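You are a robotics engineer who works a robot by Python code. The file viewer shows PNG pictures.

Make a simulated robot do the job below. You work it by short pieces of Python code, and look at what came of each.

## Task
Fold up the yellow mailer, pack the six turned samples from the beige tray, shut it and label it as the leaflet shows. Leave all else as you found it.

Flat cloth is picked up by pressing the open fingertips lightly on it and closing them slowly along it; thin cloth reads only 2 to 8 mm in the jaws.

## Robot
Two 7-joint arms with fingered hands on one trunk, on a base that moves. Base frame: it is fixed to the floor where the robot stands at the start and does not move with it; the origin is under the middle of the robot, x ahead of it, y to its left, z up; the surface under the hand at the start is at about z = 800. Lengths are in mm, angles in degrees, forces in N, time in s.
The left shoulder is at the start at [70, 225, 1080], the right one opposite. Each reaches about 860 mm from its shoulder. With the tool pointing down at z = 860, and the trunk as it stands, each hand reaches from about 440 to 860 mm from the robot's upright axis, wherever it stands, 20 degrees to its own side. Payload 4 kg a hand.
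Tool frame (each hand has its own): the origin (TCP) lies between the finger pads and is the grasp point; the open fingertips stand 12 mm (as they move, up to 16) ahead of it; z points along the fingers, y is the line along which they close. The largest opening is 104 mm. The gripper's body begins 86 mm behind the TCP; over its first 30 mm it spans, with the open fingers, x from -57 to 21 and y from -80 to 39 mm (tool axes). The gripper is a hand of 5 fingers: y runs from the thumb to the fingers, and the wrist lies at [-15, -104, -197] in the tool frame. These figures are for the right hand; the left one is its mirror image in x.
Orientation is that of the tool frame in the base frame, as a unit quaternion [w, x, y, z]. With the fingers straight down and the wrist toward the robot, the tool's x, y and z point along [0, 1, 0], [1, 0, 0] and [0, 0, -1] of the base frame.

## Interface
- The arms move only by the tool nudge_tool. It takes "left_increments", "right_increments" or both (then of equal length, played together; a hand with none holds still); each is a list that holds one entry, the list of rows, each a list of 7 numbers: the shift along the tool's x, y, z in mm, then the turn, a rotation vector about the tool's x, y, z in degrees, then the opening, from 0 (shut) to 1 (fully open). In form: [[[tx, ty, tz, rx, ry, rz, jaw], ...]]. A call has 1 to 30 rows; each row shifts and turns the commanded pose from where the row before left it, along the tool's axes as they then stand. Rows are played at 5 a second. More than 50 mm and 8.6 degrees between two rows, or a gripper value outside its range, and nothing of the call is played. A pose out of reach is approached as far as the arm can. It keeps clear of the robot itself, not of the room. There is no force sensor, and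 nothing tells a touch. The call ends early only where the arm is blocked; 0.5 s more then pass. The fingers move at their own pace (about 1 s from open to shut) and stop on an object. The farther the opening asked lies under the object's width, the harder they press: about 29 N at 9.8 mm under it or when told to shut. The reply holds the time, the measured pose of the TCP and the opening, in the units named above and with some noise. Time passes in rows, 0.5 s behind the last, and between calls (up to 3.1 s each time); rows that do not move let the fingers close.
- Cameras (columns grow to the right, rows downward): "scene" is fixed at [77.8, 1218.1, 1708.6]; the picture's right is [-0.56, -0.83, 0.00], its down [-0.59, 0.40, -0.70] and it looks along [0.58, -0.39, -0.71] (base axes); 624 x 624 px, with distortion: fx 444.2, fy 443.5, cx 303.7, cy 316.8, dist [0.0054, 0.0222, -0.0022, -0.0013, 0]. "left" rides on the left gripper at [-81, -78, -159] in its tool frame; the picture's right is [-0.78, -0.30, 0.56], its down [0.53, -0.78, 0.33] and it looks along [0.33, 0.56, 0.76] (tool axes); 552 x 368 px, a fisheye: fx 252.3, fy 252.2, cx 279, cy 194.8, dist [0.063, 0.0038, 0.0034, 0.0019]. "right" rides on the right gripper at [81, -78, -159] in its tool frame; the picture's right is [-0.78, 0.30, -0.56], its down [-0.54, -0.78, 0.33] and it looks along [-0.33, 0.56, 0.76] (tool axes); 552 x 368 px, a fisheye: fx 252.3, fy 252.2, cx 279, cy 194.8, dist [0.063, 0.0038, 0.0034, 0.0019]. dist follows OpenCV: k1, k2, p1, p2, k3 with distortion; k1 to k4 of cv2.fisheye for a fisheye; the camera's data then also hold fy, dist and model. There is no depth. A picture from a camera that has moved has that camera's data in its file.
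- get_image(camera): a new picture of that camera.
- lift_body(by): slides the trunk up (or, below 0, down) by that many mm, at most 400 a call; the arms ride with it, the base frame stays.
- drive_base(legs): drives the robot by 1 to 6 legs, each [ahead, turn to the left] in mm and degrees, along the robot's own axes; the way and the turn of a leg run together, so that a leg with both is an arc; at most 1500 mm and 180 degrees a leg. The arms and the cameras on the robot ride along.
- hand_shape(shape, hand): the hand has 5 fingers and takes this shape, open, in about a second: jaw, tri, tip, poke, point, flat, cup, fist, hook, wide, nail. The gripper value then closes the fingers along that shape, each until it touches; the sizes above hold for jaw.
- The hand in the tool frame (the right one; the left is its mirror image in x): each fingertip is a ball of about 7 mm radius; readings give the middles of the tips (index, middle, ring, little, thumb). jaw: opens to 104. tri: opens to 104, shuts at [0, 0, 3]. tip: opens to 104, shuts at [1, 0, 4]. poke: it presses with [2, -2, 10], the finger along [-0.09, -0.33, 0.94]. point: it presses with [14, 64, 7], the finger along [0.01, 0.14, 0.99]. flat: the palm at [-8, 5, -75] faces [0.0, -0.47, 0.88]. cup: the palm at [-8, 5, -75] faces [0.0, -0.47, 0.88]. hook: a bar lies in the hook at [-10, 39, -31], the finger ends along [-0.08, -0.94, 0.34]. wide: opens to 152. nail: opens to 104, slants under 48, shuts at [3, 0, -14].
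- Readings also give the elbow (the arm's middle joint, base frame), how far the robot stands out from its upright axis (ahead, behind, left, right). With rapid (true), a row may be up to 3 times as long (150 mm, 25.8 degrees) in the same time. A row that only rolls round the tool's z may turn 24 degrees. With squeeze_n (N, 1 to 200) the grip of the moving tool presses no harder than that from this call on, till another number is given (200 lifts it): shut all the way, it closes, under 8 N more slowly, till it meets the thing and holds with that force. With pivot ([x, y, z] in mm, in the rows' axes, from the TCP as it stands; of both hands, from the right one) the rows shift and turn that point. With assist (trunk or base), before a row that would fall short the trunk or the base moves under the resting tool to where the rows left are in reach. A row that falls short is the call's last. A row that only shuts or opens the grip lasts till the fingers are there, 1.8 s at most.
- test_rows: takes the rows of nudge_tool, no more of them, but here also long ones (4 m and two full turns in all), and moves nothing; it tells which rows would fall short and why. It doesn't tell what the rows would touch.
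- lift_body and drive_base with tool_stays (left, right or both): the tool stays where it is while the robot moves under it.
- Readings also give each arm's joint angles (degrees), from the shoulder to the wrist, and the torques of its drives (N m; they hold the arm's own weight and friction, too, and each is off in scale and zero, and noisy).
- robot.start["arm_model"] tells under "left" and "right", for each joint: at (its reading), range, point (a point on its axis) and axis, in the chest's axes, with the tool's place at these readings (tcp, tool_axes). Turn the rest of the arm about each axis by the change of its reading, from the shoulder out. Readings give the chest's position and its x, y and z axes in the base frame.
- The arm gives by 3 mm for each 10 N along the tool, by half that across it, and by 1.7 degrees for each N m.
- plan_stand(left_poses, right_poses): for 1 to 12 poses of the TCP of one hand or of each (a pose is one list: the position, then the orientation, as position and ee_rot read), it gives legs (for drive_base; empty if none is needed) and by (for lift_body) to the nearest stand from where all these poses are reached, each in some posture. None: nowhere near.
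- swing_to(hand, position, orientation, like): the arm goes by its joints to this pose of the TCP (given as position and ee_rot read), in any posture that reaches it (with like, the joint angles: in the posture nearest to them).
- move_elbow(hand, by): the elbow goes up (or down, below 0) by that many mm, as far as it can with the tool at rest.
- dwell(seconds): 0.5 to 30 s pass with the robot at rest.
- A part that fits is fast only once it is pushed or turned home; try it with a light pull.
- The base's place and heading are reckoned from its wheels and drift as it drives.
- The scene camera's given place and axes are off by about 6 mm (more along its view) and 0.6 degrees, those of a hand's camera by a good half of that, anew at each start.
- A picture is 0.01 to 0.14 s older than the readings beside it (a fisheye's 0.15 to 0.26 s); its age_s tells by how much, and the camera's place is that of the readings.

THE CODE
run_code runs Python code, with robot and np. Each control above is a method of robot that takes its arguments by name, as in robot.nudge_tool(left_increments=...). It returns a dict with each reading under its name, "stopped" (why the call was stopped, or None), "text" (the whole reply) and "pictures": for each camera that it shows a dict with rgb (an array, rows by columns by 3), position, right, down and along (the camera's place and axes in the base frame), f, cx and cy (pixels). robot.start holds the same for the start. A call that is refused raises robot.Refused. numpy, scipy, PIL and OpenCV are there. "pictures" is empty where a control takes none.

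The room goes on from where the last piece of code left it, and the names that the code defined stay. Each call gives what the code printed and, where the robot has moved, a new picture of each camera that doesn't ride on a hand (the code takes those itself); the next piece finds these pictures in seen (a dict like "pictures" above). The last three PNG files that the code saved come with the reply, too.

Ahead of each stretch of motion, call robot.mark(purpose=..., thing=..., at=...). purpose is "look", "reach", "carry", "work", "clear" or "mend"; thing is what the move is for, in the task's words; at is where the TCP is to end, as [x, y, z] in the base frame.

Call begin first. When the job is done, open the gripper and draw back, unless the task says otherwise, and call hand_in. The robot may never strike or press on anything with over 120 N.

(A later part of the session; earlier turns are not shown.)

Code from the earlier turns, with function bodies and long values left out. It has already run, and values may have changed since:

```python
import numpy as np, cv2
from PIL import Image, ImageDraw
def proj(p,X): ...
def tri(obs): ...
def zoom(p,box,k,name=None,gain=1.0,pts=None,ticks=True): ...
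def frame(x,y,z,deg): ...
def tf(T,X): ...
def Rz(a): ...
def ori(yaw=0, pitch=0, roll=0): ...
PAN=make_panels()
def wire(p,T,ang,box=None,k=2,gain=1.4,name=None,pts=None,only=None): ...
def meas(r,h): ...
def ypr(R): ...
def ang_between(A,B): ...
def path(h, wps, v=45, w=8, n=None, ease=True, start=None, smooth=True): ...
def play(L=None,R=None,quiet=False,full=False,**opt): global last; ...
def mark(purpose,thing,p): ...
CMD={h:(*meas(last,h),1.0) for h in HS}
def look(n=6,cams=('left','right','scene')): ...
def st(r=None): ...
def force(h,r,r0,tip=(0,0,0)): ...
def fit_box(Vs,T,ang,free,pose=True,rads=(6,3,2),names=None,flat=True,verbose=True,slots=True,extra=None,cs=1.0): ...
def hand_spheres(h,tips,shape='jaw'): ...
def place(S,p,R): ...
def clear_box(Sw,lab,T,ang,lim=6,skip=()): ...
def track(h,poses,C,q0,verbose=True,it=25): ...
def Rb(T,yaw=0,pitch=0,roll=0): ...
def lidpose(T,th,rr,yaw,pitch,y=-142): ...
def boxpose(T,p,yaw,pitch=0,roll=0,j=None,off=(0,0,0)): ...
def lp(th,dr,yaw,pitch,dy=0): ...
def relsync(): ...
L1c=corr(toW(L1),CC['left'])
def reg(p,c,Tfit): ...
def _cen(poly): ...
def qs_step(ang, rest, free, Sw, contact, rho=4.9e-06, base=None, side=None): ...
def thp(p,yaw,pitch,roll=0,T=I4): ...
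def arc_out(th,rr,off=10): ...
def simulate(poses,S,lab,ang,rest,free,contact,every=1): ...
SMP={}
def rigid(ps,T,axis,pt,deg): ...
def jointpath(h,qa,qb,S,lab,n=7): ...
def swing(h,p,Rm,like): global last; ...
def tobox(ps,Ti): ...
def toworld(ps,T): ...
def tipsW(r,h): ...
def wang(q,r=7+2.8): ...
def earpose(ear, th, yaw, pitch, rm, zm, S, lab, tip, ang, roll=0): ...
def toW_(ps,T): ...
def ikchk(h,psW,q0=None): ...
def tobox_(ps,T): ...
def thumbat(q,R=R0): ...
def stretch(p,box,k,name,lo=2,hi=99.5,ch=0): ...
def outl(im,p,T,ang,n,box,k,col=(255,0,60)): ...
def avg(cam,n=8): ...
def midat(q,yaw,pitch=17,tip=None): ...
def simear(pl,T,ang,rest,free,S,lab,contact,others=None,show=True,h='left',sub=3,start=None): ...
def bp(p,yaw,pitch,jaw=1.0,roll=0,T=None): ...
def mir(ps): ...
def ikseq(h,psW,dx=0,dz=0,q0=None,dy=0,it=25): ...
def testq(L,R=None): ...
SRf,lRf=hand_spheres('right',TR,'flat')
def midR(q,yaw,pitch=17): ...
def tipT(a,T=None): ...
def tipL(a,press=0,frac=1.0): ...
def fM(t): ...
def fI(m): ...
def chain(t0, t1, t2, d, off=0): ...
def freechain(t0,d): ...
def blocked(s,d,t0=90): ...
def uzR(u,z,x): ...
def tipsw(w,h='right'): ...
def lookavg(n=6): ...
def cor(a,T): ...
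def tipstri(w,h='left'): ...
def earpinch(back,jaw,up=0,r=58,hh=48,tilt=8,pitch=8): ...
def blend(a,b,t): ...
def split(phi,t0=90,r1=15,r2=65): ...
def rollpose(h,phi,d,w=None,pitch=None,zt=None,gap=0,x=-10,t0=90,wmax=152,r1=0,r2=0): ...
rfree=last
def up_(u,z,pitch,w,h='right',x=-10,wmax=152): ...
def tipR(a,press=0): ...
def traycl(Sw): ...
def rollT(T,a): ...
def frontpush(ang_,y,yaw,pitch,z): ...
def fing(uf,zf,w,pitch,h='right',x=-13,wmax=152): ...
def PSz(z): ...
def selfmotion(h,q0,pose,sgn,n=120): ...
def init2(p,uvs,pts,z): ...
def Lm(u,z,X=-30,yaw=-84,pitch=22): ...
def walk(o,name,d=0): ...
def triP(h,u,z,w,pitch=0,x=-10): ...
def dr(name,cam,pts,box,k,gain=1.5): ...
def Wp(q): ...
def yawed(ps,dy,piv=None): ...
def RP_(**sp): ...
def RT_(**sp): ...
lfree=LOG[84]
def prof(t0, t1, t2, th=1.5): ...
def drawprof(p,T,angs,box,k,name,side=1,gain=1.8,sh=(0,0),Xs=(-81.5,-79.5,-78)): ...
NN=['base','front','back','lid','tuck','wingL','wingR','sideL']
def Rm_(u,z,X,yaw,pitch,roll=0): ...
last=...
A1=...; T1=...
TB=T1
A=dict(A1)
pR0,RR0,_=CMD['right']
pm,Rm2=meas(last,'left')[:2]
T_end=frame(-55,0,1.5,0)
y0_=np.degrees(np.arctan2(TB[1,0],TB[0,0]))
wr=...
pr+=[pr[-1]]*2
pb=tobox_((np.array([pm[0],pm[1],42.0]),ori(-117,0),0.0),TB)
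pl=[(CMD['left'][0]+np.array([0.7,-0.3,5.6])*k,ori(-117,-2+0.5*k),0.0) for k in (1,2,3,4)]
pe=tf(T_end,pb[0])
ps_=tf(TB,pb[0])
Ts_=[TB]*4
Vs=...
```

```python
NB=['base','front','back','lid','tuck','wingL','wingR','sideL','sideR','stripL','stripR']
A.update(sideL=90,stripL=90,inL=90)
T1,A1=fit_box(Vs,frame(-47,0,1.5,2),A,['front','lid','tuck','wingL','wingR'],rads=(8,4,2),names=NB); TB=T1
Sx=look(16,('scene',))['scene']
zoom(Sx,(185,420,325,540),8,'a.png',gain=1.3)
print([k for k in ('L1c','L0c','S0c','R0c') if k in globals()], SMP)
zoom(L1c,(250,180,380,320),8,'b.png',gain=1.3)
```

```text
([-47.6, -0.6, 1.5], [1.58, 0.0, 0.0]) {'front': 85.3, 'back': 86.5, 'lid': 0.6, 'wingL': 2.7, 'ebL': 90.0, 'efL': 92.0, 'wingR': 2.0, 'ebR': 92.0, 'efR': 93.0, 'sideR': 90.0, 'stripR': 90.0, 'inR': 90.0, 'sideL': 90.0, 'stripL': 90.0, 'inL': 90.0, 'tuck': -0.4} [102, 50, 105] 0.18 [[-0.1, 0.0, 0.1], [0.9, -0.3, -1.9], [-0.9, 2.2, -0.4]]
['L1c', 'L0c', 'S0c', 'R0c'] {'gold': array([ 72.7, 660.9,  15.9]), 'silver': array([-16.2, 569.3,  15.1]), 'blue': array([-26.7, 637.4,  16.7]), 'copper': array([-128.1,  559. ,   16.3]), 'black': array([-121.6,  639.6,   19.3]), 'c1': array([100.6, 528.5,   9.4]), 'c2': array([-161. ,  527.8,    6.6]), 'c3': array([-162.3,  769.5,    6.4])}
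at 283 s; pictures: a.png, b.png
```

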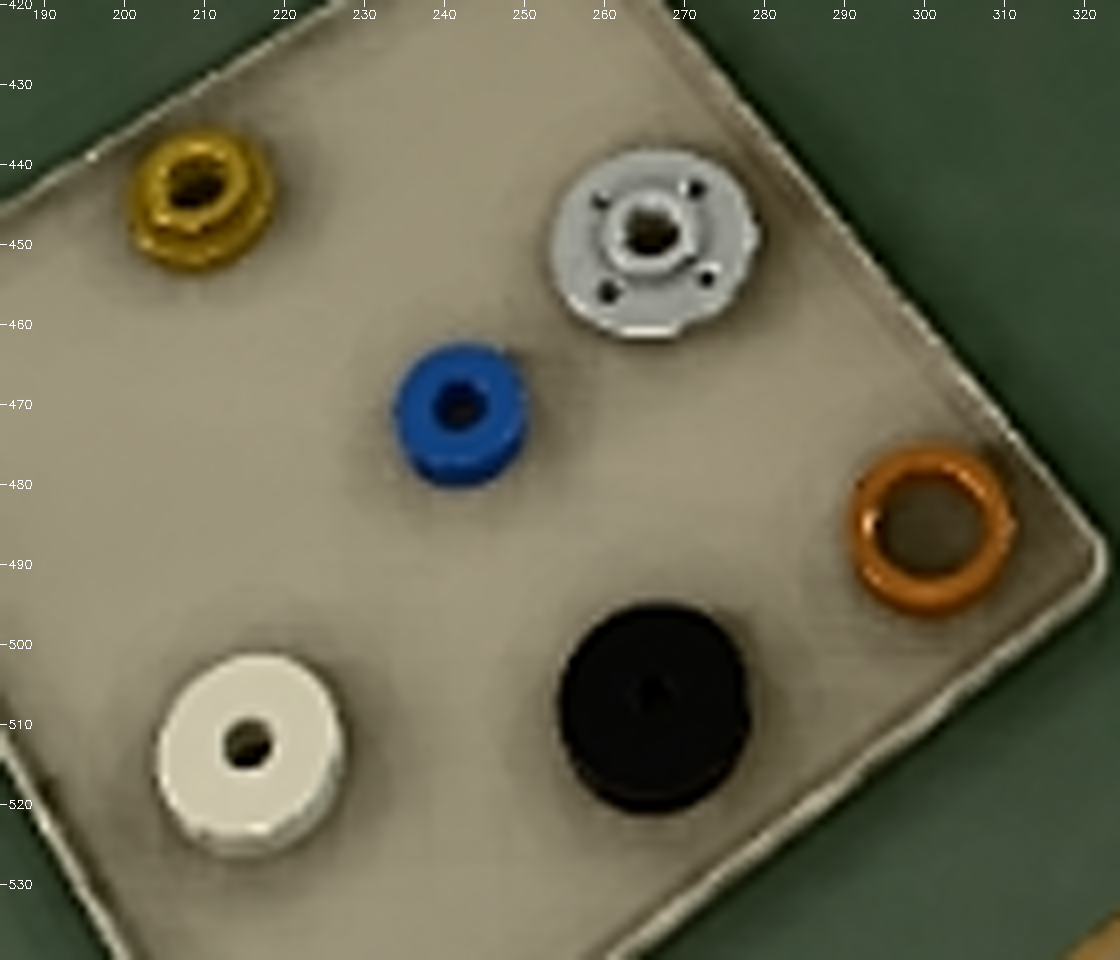

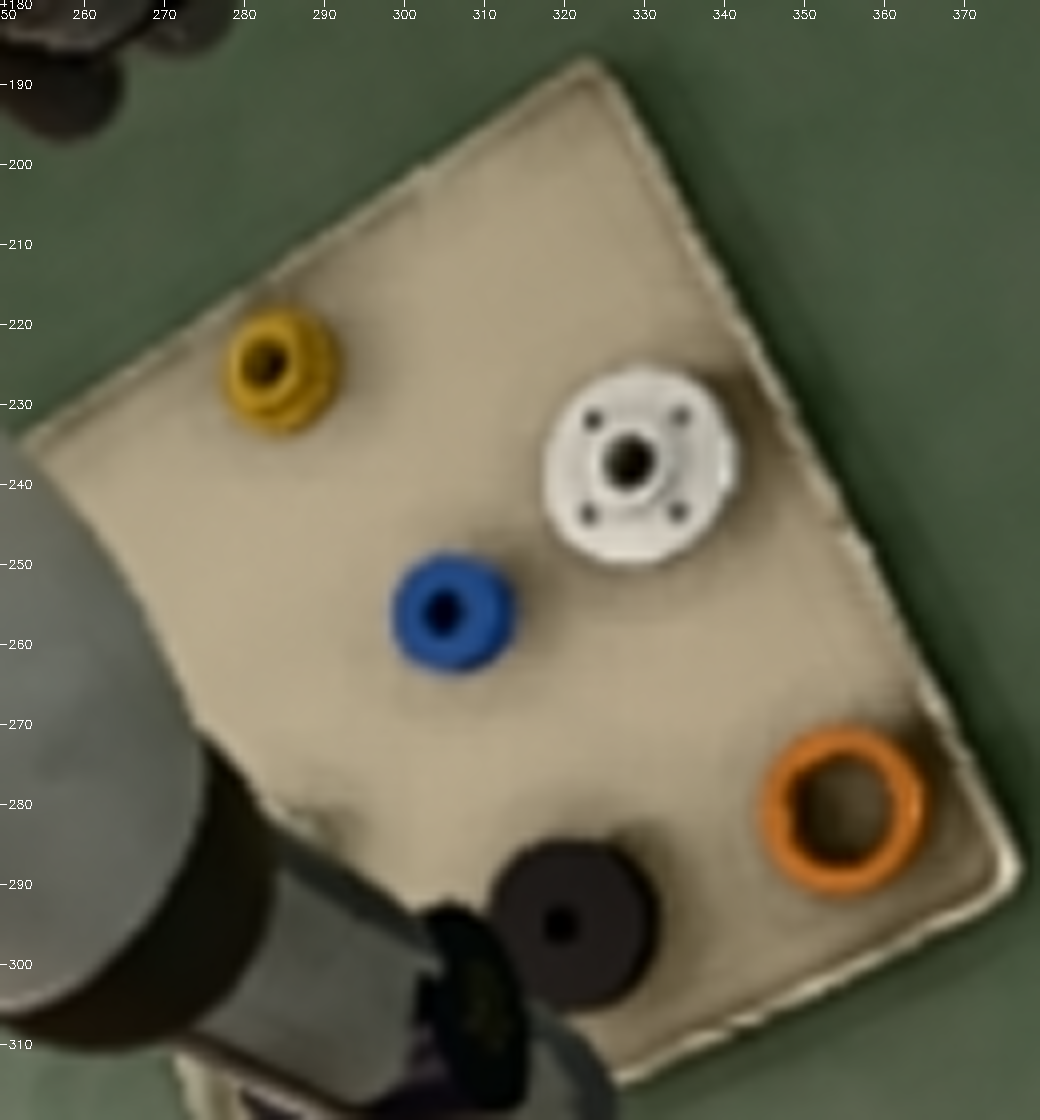

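```python
p0,R0_,j0=CMD['left']
pl=[(p0+np.array([0,0,1.]),ori(-95,0),0.3),(p0+np.array([0,0,12.]),ori(-94,0),0.5),(p0+np.array([-2,0,38.]),ori(-92,0),0.62)]
wl=[(p0+np.array([-8,12,68.]),ori(-86,0),0.7),(np.array([-85,240,125.]),ori(-62,0),0.72),(np.array([-60,420,120.]),ori(-25,0),0.72),(np.array([-20,560,80.]),ori(5,0),0.72)]
pl+=path('left',wl,n=16,start=pl[-1])
St_,lt_=hand_spheres('left',tipstri(70,'left'),'tri')
print([clear_box(place(St_,p,R),lt_,TB,A1,lim=10) for p,R,j in pl[2:9]])
print(ikseq('left',pl))
for nm,yw in (('gold',20),('black',20),('copper',45),('blue',20)): print(nm,ikseq('left',pl+[(SMP[nm]*[1,1,0]+[0,0,14],ori(yw,0),1)])[2:])
print(np.round(np.linalg.norm(np.diff([p for p,R,j in pl],axis=0),axis=1)),[round(ang_between(a[1],b[1]),1) for a,b in zip(pl,pl[1:])])
print(testq(pl))
```

```text
[{}, {}, {}, {}, {}, {}, {}]
(array([110,  43,  84,  15,  62,  40, 130]), np.float64(0.0), array([ 48,  99, -63,  98,  88, -38,  10]), array([-425.,  552.,  357.]))
gold (array([ 50,  74, -57,  59,  81, -43,   5]), array([-317.,  534.,  267.]))
black (array([ 39, 109, -78,  97,  88, -16,  20]), array([-460.,  542.,  399.]))
copper (array([ 46, 108, -80, 119,  38, -46,  91]), array([-464.,  544.,  388.]))
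blue (array([ 42,  95, -67,  85,  82, -30,  21]), array([-406.,  553.,  339.]))
[11. 26. 16. 21. 27. 33. 34. 32. 33. 34. 34. 34. 33. 34. 34. 35. 27. 12.] [np.float64(1.0), np.float64(2.0), np.float64(2.4), np.float64(5.1), np.float64(6.8), np.float64(6.8), np.float64(6.8), np.float64(6.8), np.float64(6.8), np.float64(6.8), np.float64(6.8), np.float64(6.8), np.float64(6.8), np.float64(6.8), np.float64(6.8), np.float64(6.8), np.float64(5.1), np.float64(2.4)]
OK
True
at 283 s; pictures: scene
```

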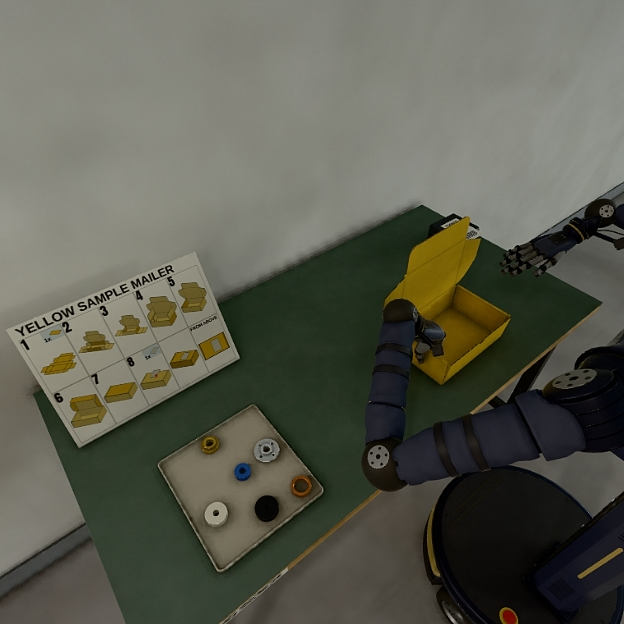

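```python
mark('reach','silver flange sample',pl[-1][0])
r=play(pl,None,squeeze_n=200)
V=look(8); Vs=[V['scene'],V['left'],V['right']]
T1,A1=fit_box([V['scene'],V['right']],TB,A1,['front','lid','tuck','wingL','wingR'],rads=(6,4,2),names=NB); TB=T1; A=dict(A1)
wire(V['right'],TB,A,(170,20,340,230),5,name='a.png',only=['inL','inR'],gain=1.5)
zoom(V['left'],(100,40,460,368),3,'b.png',gain=1.2)
Vh1=V
```

```text
t=287.2 stopped=None
 l p=[-18.9 561.1  80. ] dev=[1.1 1.1 0. ] ypr=[ 4.8 -0.1 -0.2] dang=0.3 w=73.2 el=[-406.  546.  399.] q=[ 15. 104. -38.  97.  98. -30.   7.]
 r p=[ -90.9 -263.6  114.6] dev=[-0.9 -1.6 -0.4] ypr=[70.  14.9  0.2] dang=0.2 w=95.9 el=[-400. -555.  283.] q=[  6.  83. -11. 121. 120. -52. -53.]
([-47.9, -1.0, 1.5], [1.82, 0.0, 0.0]) {'front': 84.0, 'back': 86.5, 'lid': 1.6, 'wingL': 3.8, 'ebL': 90.0, 'efL': 92.0, 'wingR': 3.4, 'ebR': 92.0, 'efR': 93.0, 'sideR': 90.0, 'stripR': 90.0, 'inR': 90.0, 'sideL': 90.0, 'stripL': 90.0, 'inL': 90.0, 'tuck': -0.1} [113, 105] 0.13 [[-0.1, 0.1, 0.0], [-0.6, 1.7, -0.8]]
at 287 s; pictures: scene, a.png, b.png
```

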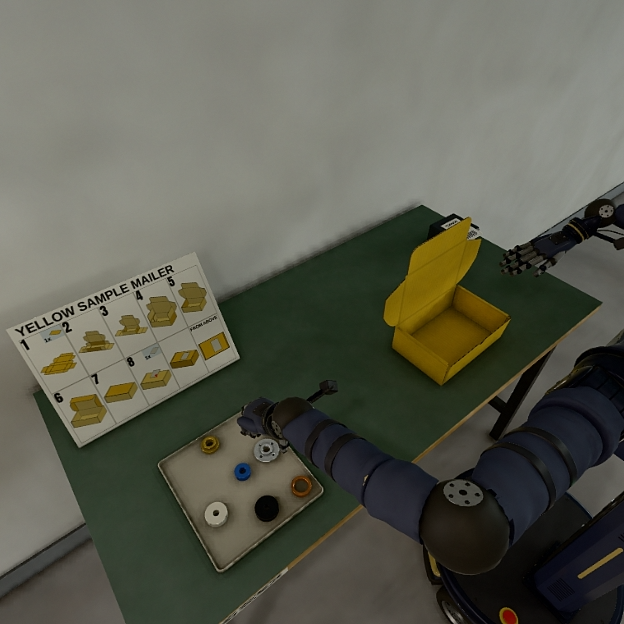

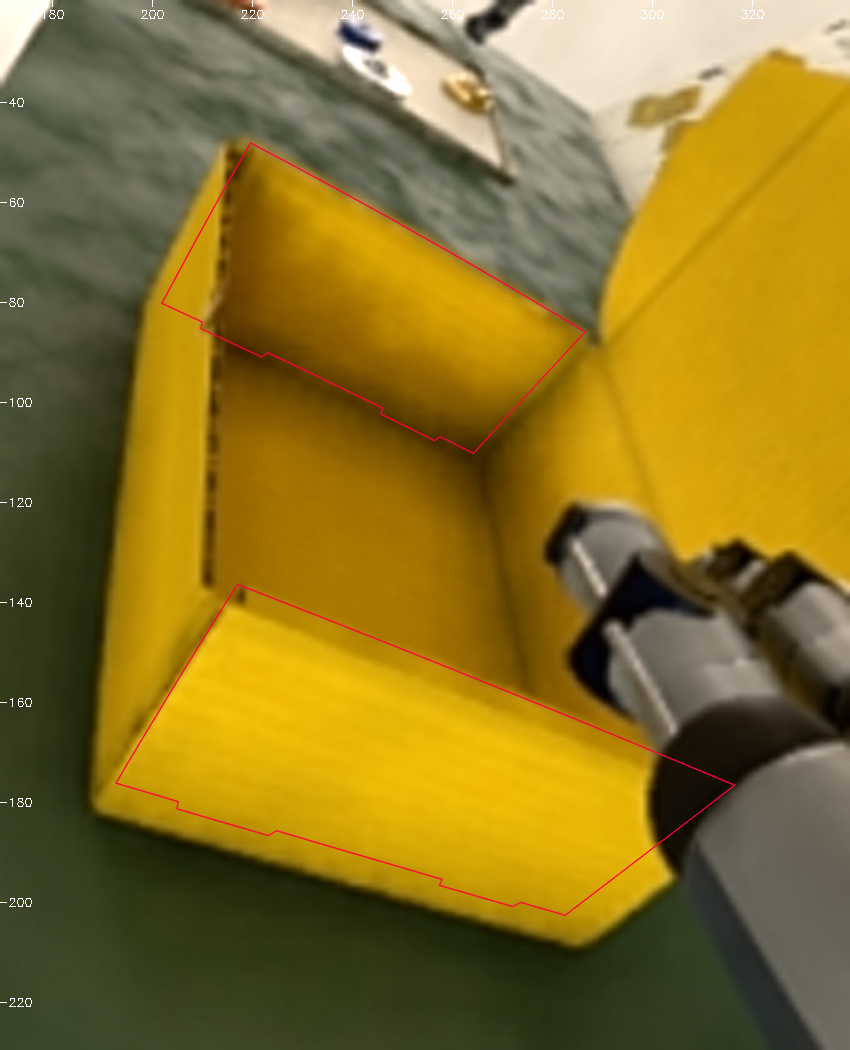

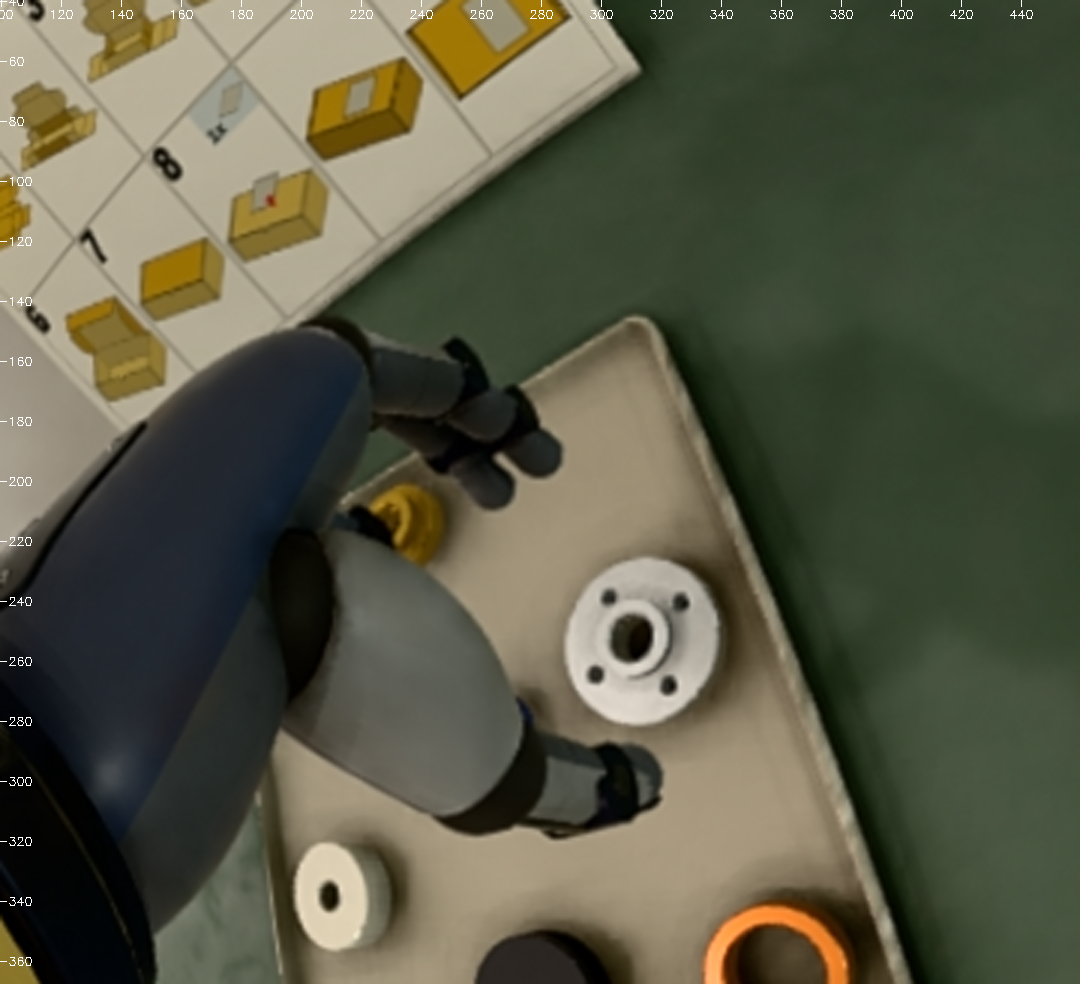

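```python
zoom(V['left'],(275,215,360,295),12,'a.png',gain=1.0)
zoom(V['left'],(180,305,410,368),6,'b.png',gain=1.2)
zoom(V['left'],(205,135,345,240),8,'c.png',gain=1.2)
```

```text
at 287 s; pictures: a.png, b.png, c.png
```

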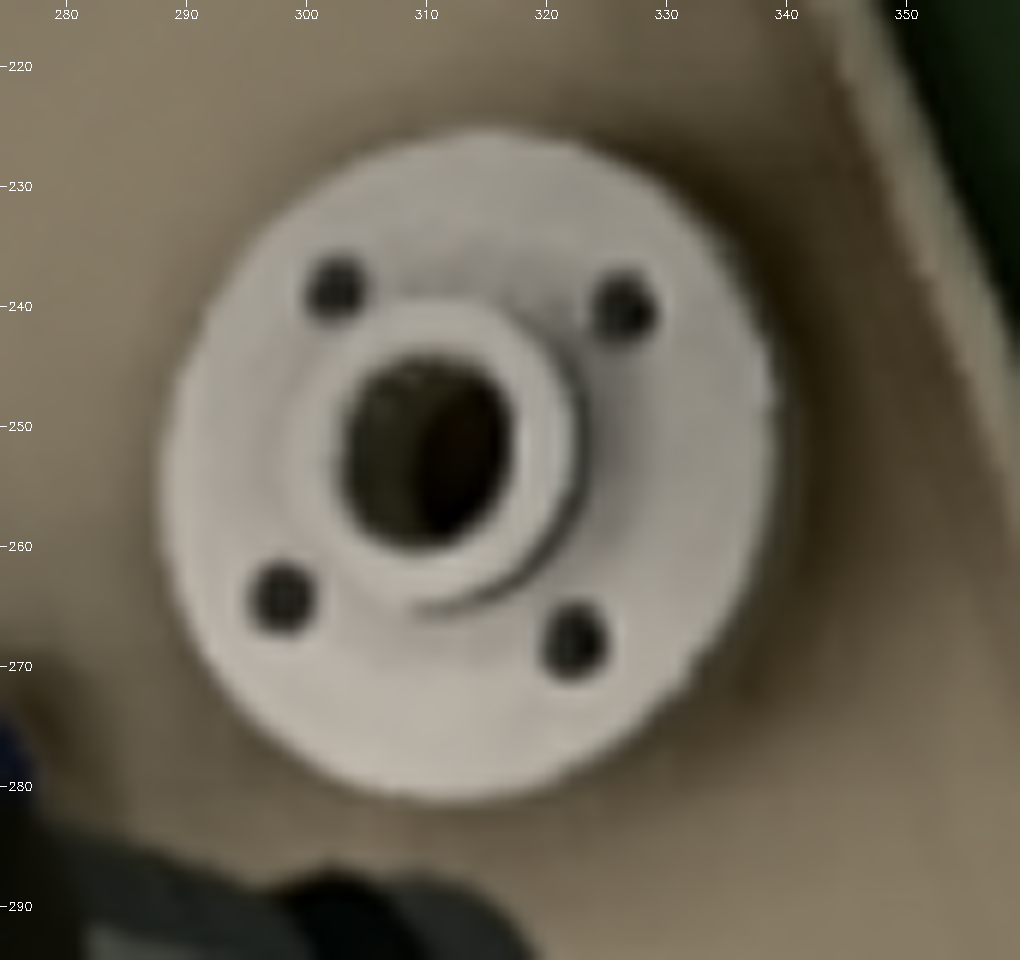

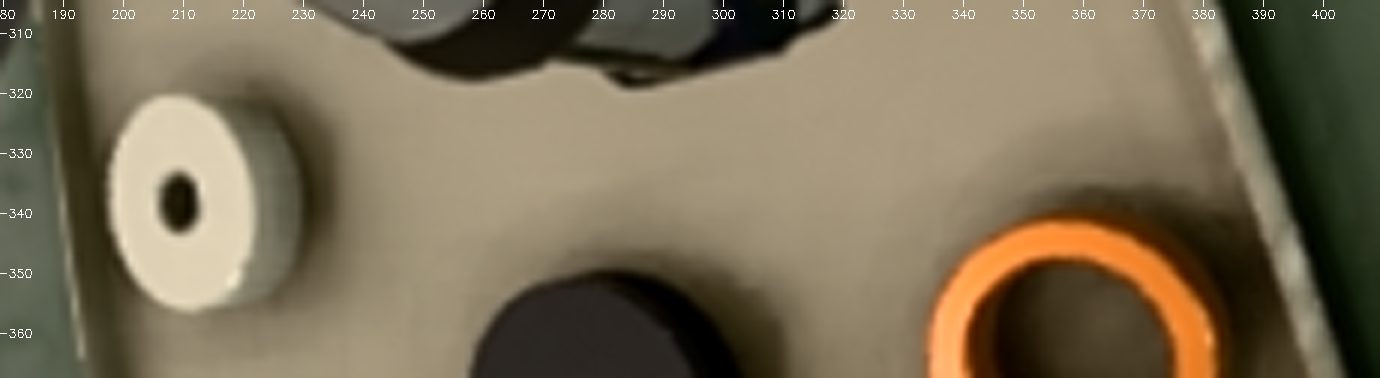

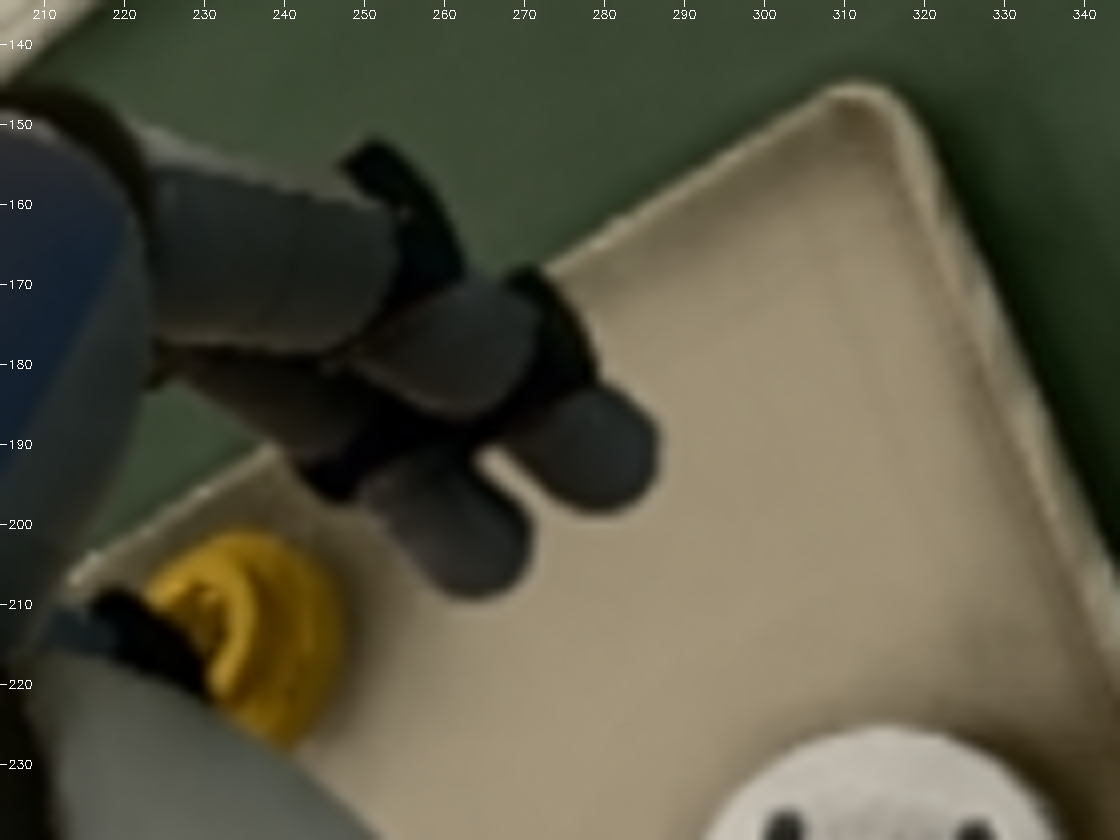

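```python
Lh=Vh1['left']; Sc=Vh1['scene']
def T2v(a,b):
    o=tri([(Lh,a),(Sc,b)]); return o
print(T2v((310.1,252.1),(265.75,448.5)))
bl=[(302.6,238.7),(326.4,240.3),(298.1,264.4),(322.4,268.0)]; bs=[(259.5,444.9),(271.5,443.1),(260.5,456),(272.9,454.25)]
for a,b in zip(bl,bs): print(T2v(a,b))
print('white',T2v((209.2,338.3),(215.4,512.4)))
def cyl(p,c,parts,box,k,name,gain=1.2):
    im=Image.fromarray(np.clip(p['rgb'].astype(float)*gain,0,255).astype(np.uint8)).crop(box).resize(((box[2]-box[0])*k,(box[3]-box[1])*k),Image.BICUBIC); d=ImageDraw.Draw(im)
    t=np.linspace(0,2*np.pi,60)
    for cc,pp_ in zip(c,parts):
        for r_,z_ in pp_:
            uv=proj(p,np.c_[cc[0]+r_*np.cos(t),cc[1]+r_*np.sin(t),np.full(60,z_)])
            d.line([((x-box[0]+.5)*k,(y-box[1]+.5)*k) for x,y in uv],fill=(255,0,0))
    im.save(name)
```

```text
(array([-14.5, 569.7,  14.6]), [1.0106950015349876, 1.0104532203121943])
(array([  3.1, 574.7,  11. ]), [1.0934178035562618, 1.0931627403300541])
(array([ -9.3, 551.3,  10.6]), [1.2179137229819617, 1.2177289216339486])
(array([-20. , 587.7,  10.6]), [1.1930951872059583, 1.192875531192834])
(array([-32.9, 564.2,  10.1]), [1.2562533313131616, 1.2560883251396526])
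white (array([-68. , 725.5,  17.1]), [1.0672096547721668, 1.066865055042264])
at 287 s; pictures: none, as the robot has not moved
```

```python
S6={'silver':((-14.7,569.6),[(27.5,10.6),(27.5,3),(13,15.5)]),
    'white':((-68,725.5),[(22,17.1),(22,2)]),
    'black':((-121,639.6),[(22.5,19),(22.5,2)]),
    'copper':((-127.5,559),[(20,16),(20,2),(14.5,16)]),
    'gold':((73.5,661),[(18.5,8),(18.5,2),(13,16)]),
    'blue':((-26,637.4),[(16,16.7),(16,2)])}
cs=[v[0] for v in S6.values()]; pr_=[v[1] for v in S6.values()]
cyl(Lh,cs,pr_,(185,190,400,368),6,'a.png')
cyl(Sx,cs,pr_,(185,420,325,540),8,'b.png',1.3)
cyl(L1c,cs,pr_,(260,200,380,320),9,'c.png',1.3)
```

```text
at 287 s; pictures: a.png, b.png, c.png
```

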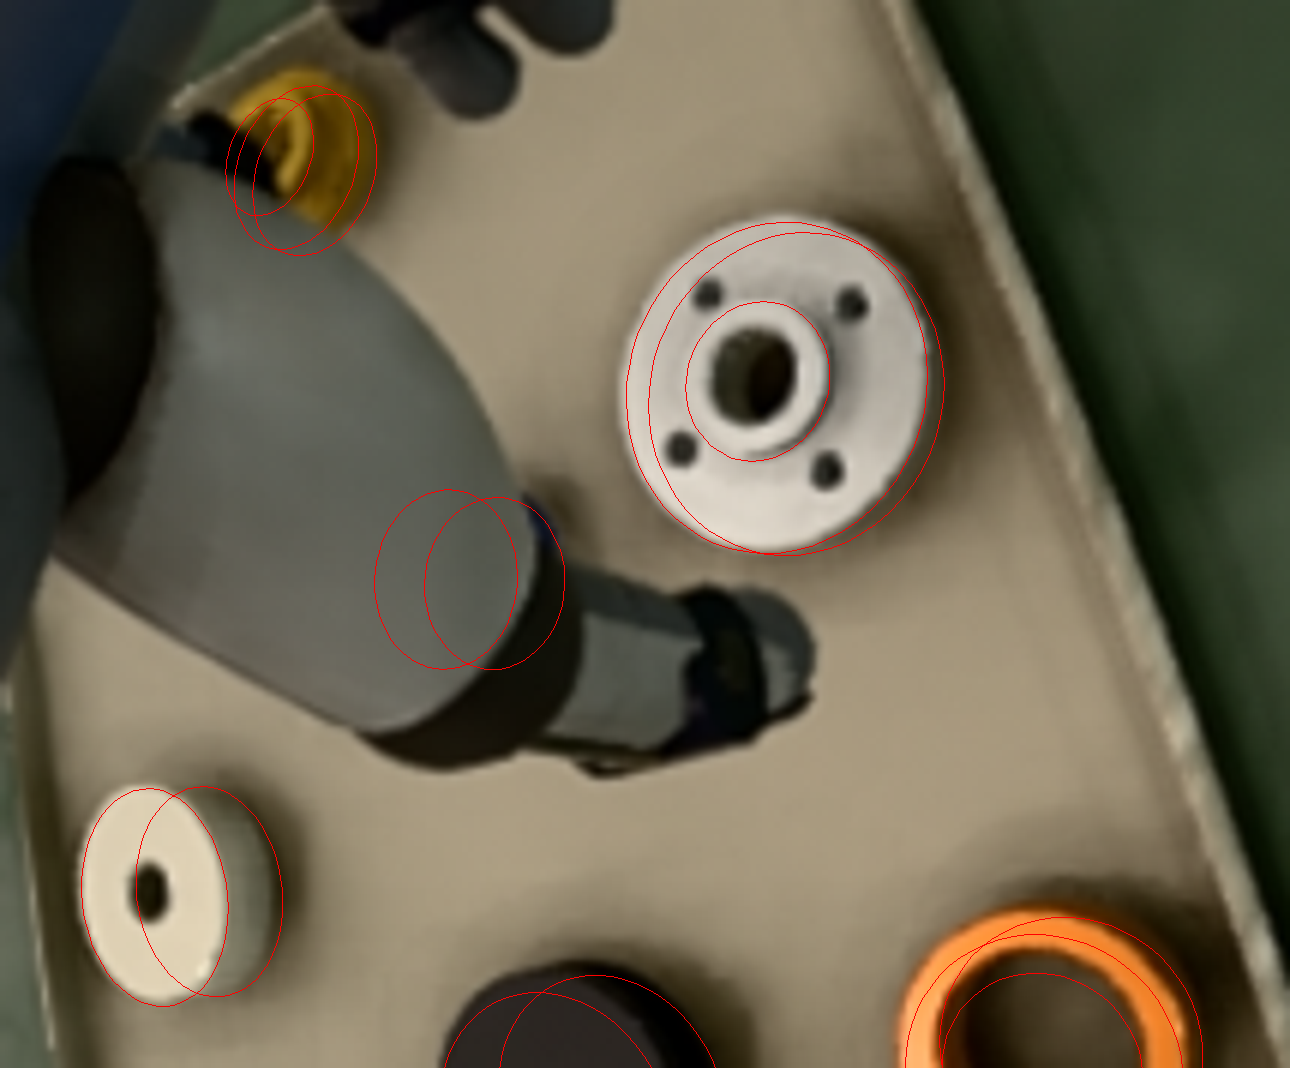

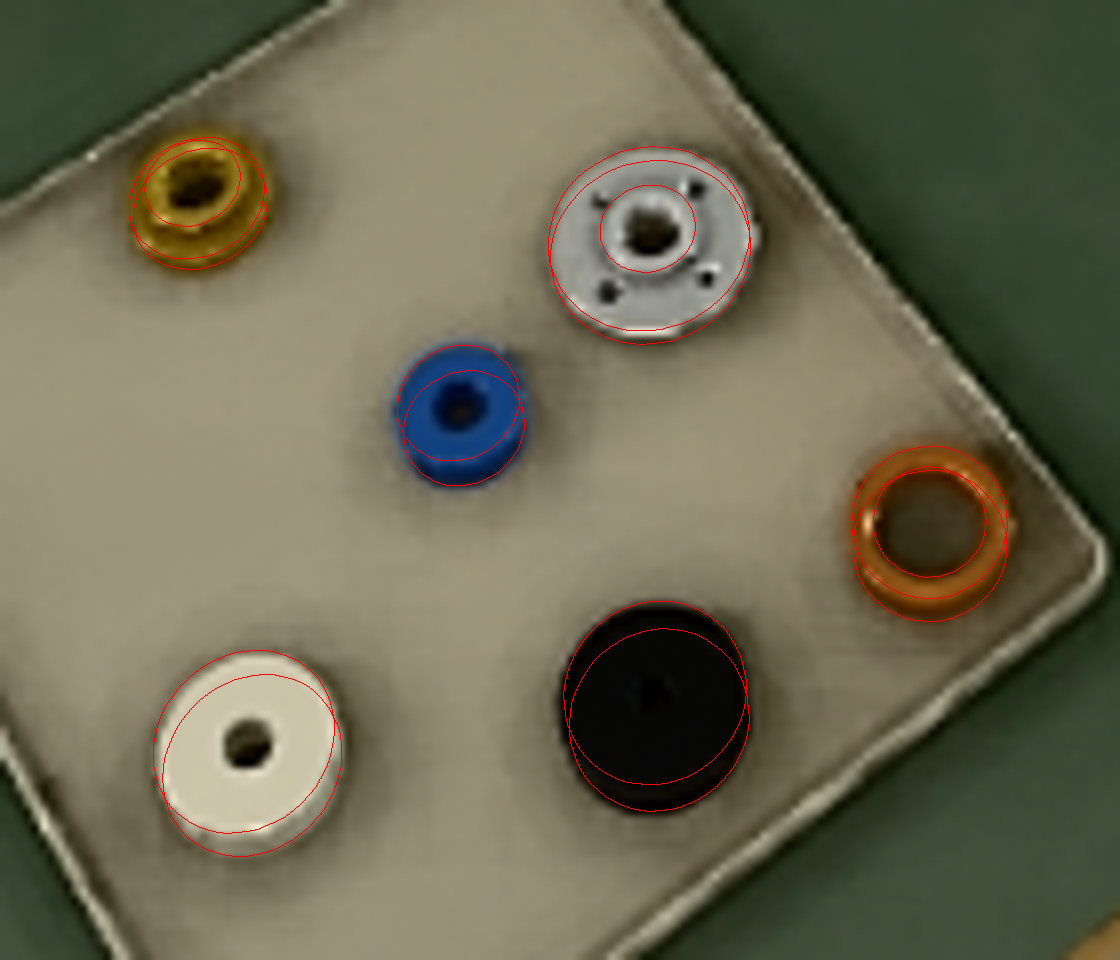

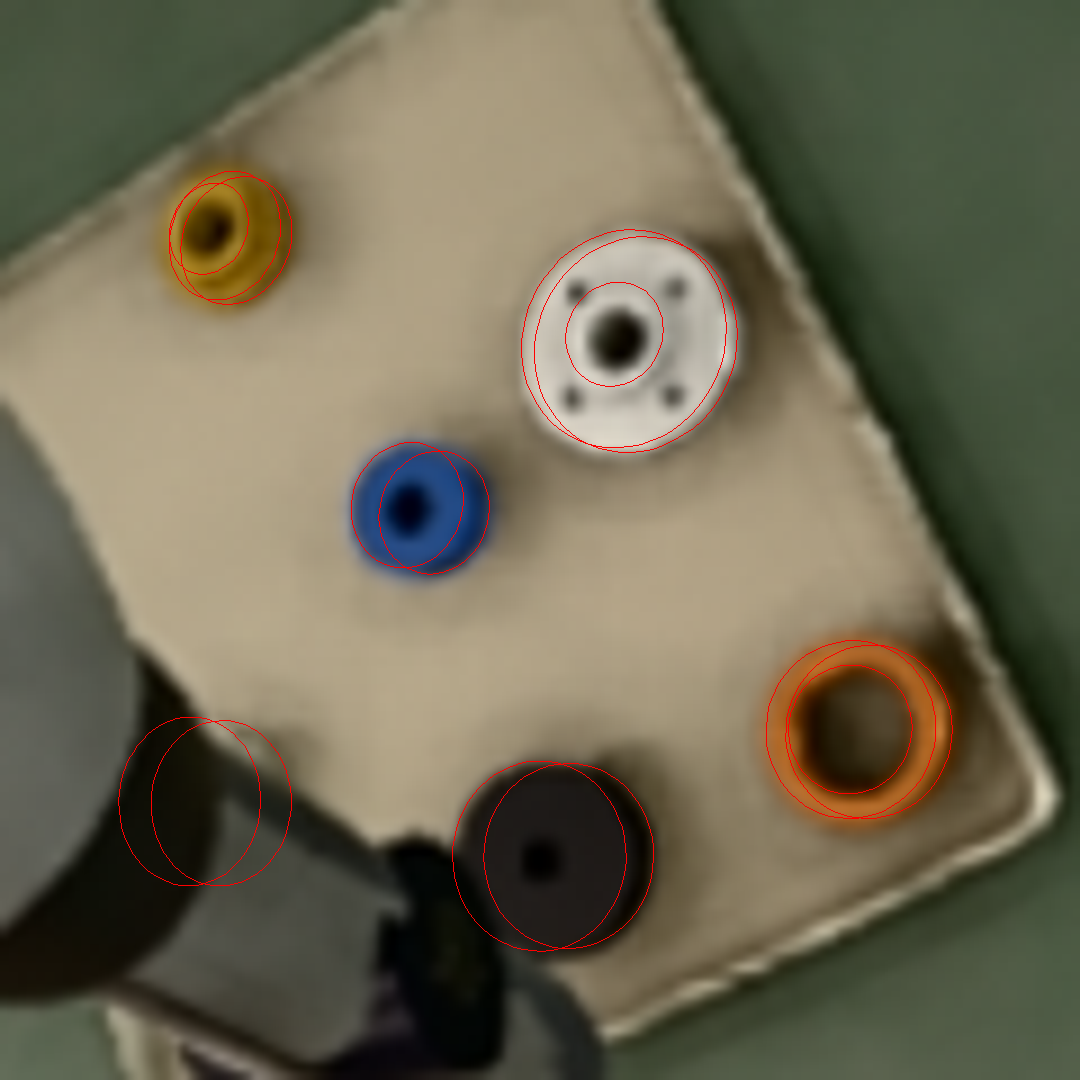

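```python
import inspect
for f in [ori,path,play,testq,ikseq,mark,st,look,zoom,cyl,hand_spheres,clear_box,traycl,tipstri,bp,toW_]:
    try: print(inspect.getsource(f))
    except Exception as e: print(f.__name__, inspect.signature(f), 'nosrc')
print(S6)
print(st())
```

```text
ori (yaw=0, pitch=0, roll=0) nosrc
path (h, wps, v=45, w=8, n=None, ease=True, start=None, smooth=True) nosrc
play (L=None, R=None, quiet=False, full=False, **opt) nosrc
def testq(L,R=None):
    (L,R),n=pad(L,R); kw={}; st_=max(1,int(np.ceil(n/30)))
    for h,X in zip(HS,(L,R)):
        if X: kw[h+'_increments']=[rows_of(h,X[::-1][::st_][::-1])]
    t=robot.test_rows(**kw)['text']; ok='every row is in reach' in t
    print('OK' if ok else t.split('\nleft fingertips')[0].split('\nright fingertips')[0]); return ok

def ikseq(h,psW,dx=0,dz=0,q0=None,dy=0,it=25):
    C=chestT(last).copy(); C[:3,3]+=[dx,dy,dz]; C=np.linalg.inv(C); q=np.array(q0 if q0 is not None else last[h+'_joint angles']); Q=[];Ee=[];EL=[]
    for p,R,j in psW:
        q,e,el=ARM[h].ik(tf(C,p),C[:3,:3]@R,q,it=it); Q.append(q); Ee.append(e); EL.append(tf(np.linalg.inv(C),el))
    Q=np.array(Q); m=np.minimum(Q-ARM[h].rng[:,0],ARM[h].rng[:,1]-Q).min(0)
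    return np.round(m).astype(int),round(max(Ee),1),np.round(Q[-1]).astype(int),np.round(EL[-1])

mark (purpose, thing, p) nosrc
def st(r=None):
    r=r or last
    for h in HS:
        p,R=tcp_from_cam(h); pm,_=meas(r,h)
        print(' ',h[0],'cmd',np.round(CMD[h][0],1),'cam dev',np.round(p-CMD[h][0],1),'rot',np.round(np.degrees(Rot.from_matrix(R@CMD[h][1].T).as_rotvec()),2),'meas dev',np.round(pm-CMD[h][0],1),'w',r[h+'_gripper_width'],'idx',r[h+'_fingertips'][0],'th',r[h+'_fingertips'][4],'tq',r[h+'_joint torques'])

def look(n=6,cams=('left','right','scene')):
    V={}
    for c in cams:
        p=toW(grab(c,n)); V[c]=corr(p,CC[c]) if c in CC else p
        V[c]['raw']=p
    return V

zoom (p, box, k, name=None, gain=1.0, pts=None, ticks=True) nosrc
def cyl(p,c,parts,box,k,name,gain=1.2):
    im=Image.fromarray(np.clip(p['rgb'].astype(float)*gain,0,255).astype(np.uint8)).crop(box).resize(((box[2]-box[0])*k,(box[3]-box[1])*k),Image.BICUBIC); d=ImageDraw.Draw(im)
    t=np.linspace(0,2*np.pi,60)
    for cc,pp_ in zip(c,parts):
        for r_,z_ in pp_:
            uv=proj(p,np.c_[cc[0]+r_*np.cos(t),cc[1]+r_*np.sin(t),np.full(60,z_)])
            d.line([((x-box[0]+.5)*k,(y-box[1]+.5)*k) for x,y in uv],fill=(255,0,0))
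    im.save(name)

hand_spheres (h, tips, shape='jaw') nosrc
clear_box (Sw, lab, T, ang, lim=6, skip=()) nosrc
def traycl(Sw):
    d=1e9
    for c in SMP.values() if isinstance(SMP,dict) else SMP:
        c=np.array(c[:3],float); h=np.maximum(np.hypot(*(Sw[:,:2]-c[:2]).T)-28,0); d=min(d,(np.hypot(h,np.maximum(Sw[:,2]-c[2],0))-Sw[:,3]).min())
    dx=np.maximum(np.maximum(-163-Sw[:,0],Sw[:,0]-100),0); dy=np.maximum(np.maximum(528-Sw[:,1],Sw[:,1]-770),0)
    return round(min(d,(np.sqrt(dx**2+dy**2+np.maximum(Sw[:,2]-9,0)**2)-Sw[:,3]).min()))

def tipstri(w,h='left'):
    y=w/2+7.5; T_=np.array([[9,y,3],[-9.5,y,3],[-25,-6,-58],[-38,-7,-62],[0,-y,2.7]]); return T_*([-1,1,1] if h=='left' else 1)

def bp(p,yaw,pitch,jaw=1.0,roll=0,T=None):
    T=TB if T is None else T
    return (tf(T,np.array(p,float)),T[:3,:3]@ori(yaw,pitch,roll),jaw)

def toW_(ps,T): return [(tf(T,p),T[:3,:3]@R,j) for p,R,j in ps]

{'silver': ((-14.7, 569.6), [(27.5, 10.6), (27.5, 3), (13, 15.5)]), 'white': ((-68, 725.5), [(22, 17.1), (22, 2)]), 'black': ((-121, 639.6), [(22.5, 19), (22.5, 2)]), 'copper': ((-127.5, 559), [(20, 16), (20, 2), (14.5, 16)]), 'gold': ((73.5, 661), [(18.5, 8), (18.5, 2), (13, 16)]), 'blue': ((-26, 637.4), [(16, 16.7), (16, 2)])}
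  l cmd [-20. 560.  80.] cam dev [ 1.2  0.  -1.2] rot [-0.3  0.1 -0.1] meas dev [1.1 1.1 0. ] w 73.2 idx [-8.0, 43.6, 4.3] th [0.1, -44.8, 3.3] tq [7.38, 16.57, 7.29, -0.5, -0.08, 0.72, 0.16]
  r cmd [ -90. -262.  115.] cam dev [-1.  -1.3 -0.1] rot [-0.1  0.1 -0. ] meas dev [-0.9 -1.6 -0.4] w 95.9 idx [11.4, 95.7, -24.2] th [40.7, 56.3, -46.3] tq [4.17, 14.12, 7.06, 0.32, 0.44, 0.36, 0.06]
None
at 287 s; pictures: none, as the robot has not moved
```

```python
V=look(6)
Image.fromarray(V['left']['rgb'].astype(np.uint8)).resize((1104,736),Image.BICUBIC).save('a.png')
Image.fromarray(V['scene']['rgb'].astype(np.uint8)).resize((1248,1248),Image.BICUBIC).save('b.png')
print(np.round(ori(0,0,0),2)); print(np.round(ori(90,0,0),2)); print(np.round(ori(0,30,0),2)); print(np.round(ori(0,0,30),2))
print(last['text'])
```

```text
[[ 0.  1.  0.]
 [ 1.  0.  0.]
 [ 0.  0. -1.]]
[[-1.  0.  0.]
 [ 0.  1.  0.]
 [ 0.  0. -1.]]
[[ 0.   0.9  0.5]
 [ 1.   0.   0. ]
 [ 0.   0.5 -0.9]]
[[ 0.   1.   0. ]
 [ 0.9  0.   0.5]
 [ 0.5  0.  -0.9]]
clock: 287.2
left_position: [516.5, 1020.0, 880.0]
left_ee_rot: [0.001, 0.649, 0.761, -0.002]
left_gripper_width: 73.2
left_shape: tri
left_fingertips: [[-8.0, 43.6, 4.3], [9.7, 44.2, 4.0], [25.1, -6.5, -55.8], [35.7, -7.8, -62.5], [0.1, -44.8, 3.3]]
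left_joint angles: [14.7, 104.3, -37.9, 97.2, 97.6, -29.5, 7.2]
left_joint torques: [7.38, 16.57, 7.29, -0.5, -0.08, 0.72, 0.16]
left_elbow: [131.8, 976.2, 1198.9]
right_position: [505.8, 192.3, 914.6]
right_ee_rot: [0.016, 0.136, 0.982, 0.129]
right_gripper_width: 95.9
right_shape: flat
right_fingertips: [[11.4, 95.7, -24.2], [-10.9, 102.4, -14.7], [-32.1, 97.3, -23.5], [-55.1, 75.0, -36.1], [40.7, 56.3, -46.3]]
right_joint angles: [5.8, 83.0, -10.8, 121.3, 120.4, -51.7, -52.8]
right_joint torques: [4.17, 14.12, 7.06, 0.32, 0.44, 0.36, 0.06]
right_elbow: [218.8, -120.8, 1083.0]
left joints allow a turn about the tool's z of: [0.0, 0.0]
trunk travel left (down, up): [-623.0, 317.0]
robot x, y, heading: [91.8, 422.4, 3.5]
stands out: [529.0, 270.0, 636.0, 623.0]
chest position: [92.5, 425.1, 1127.2]
chest axes: [[0.9984, 0.0569, -0.0001], [-0.0569, 0.9984, 0.0], [0.0001, 0.0, 1.0]]
at 287 s; pictures: a.png, b.png
```

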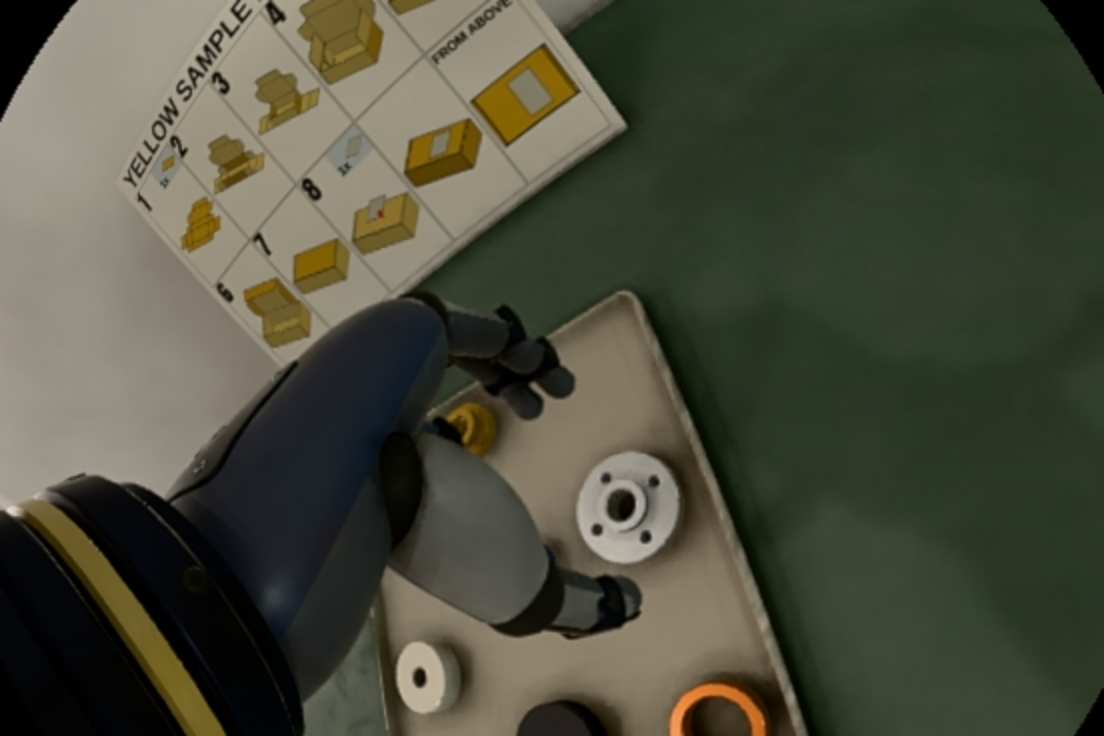

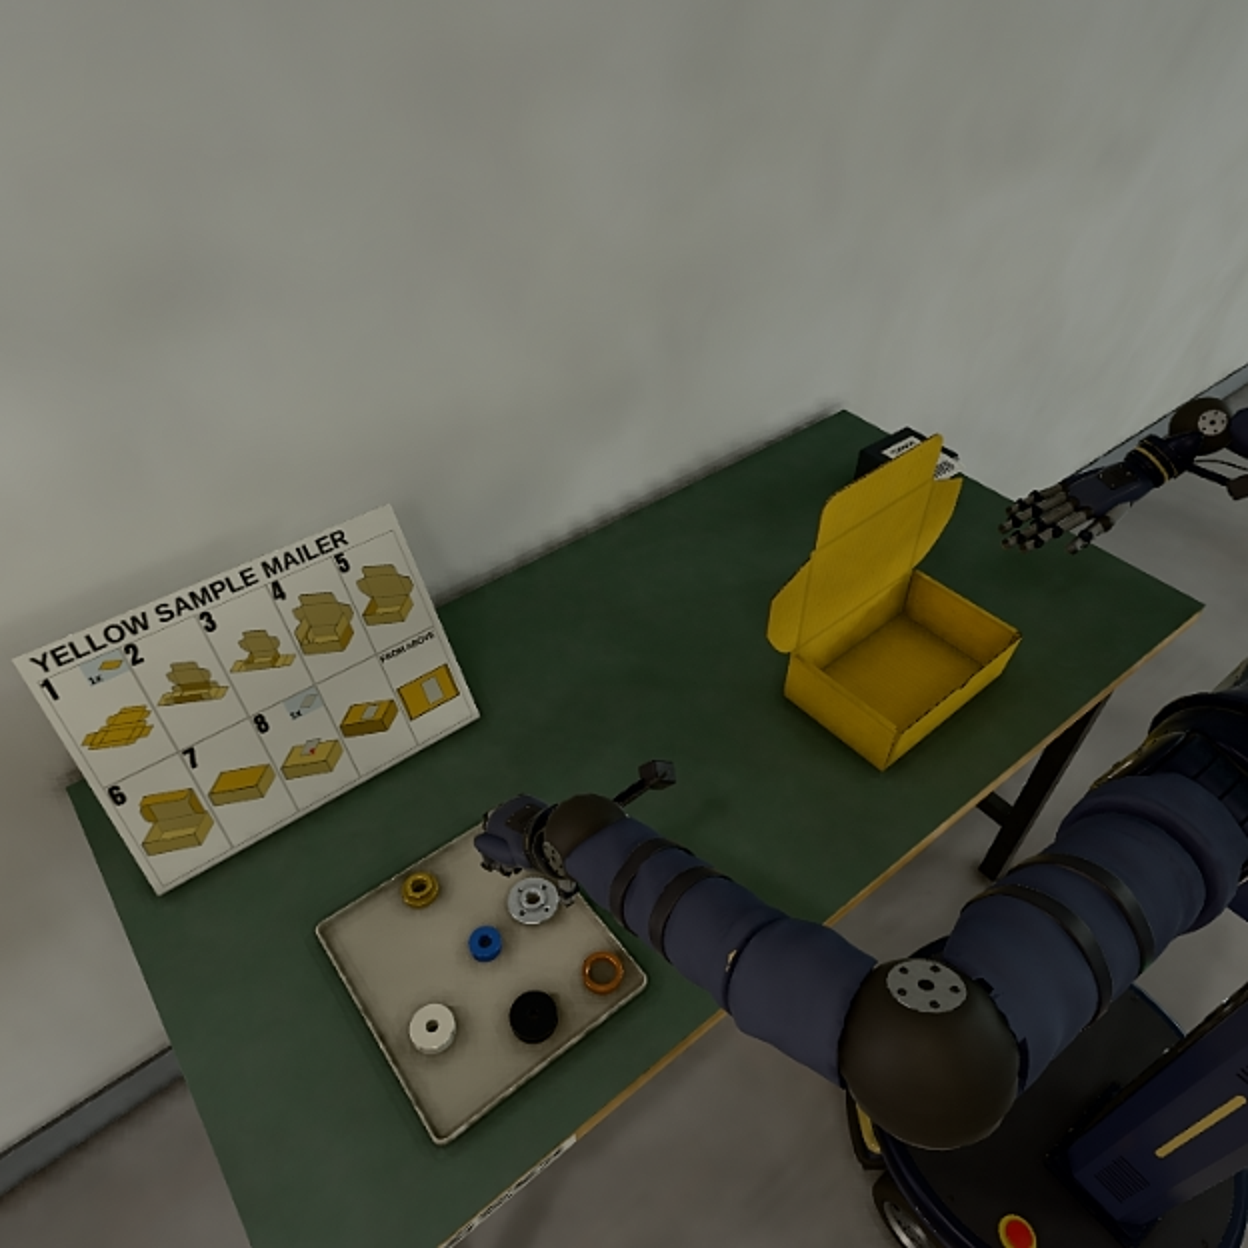

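```python
cyl(V['left'],[(-14.3,569.8)],[[(28,10.5),(28,2.5),(13,15.5)]],(270,210,360,300),10,'a.png')
# wrist position for placing
St,lt=hand_spheres('left',tipstri(60),'tri')
for name,(x,y),yaw in [('a',(15,-55),-60),('b',(15,0),-60),('c',(15,55),-45),('d',(-25,-50),-70),('e',(-25,0),-60),('f',(-25,50),-45)]:
    p,R,j=bp((x,y,14),yaw,0)
    print(name,clear_box(place(St,p,R),lt,TB,A,lim=15))
```

```text
a {'thumb-base': 4, 'middle-base': 4, 'index-base': 4, 'little-back': 13, 'little-lid': 12, 'palm-lid': 14, 'index-inR': 13, 'thumb-table': 7, 'middle-table': 6, 'index-table': 6}
b {'thumb-base': 4, 'middle-base': 4, 'index-base': 4, 'little-back': 13, 'little-lid': 12, 'palm-lid': 14, 'thumb-table': 7, 'middle-table': 6, 'index-table': 6}
c {'thumb-base': 4, 'middle-base': 4, 'index-base': 4, 'little-back': 15, 'little-lid': 14, 'thumb-table': 7, 'middle-table': 6, 'index-table': 6}
d {'thumb-base': 4, 'middle-base': 4, 'index-base': 4, 'thumb-table': 7, 'middle-table': 6, 'index-table': 6}
e {'thumb-base': 4, 'middle-base': 4, 'index-base': 4, 'thumb-table': 7, 'middle-table': 6, 'index-table': 6}
f {'thumb-base': 4, 'middle-base': 4, 'index-base': 4, 'thumb-table': 7, 'middle-table': 6, 'index-table': 6}
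at 287 s; pictures: a.png
```

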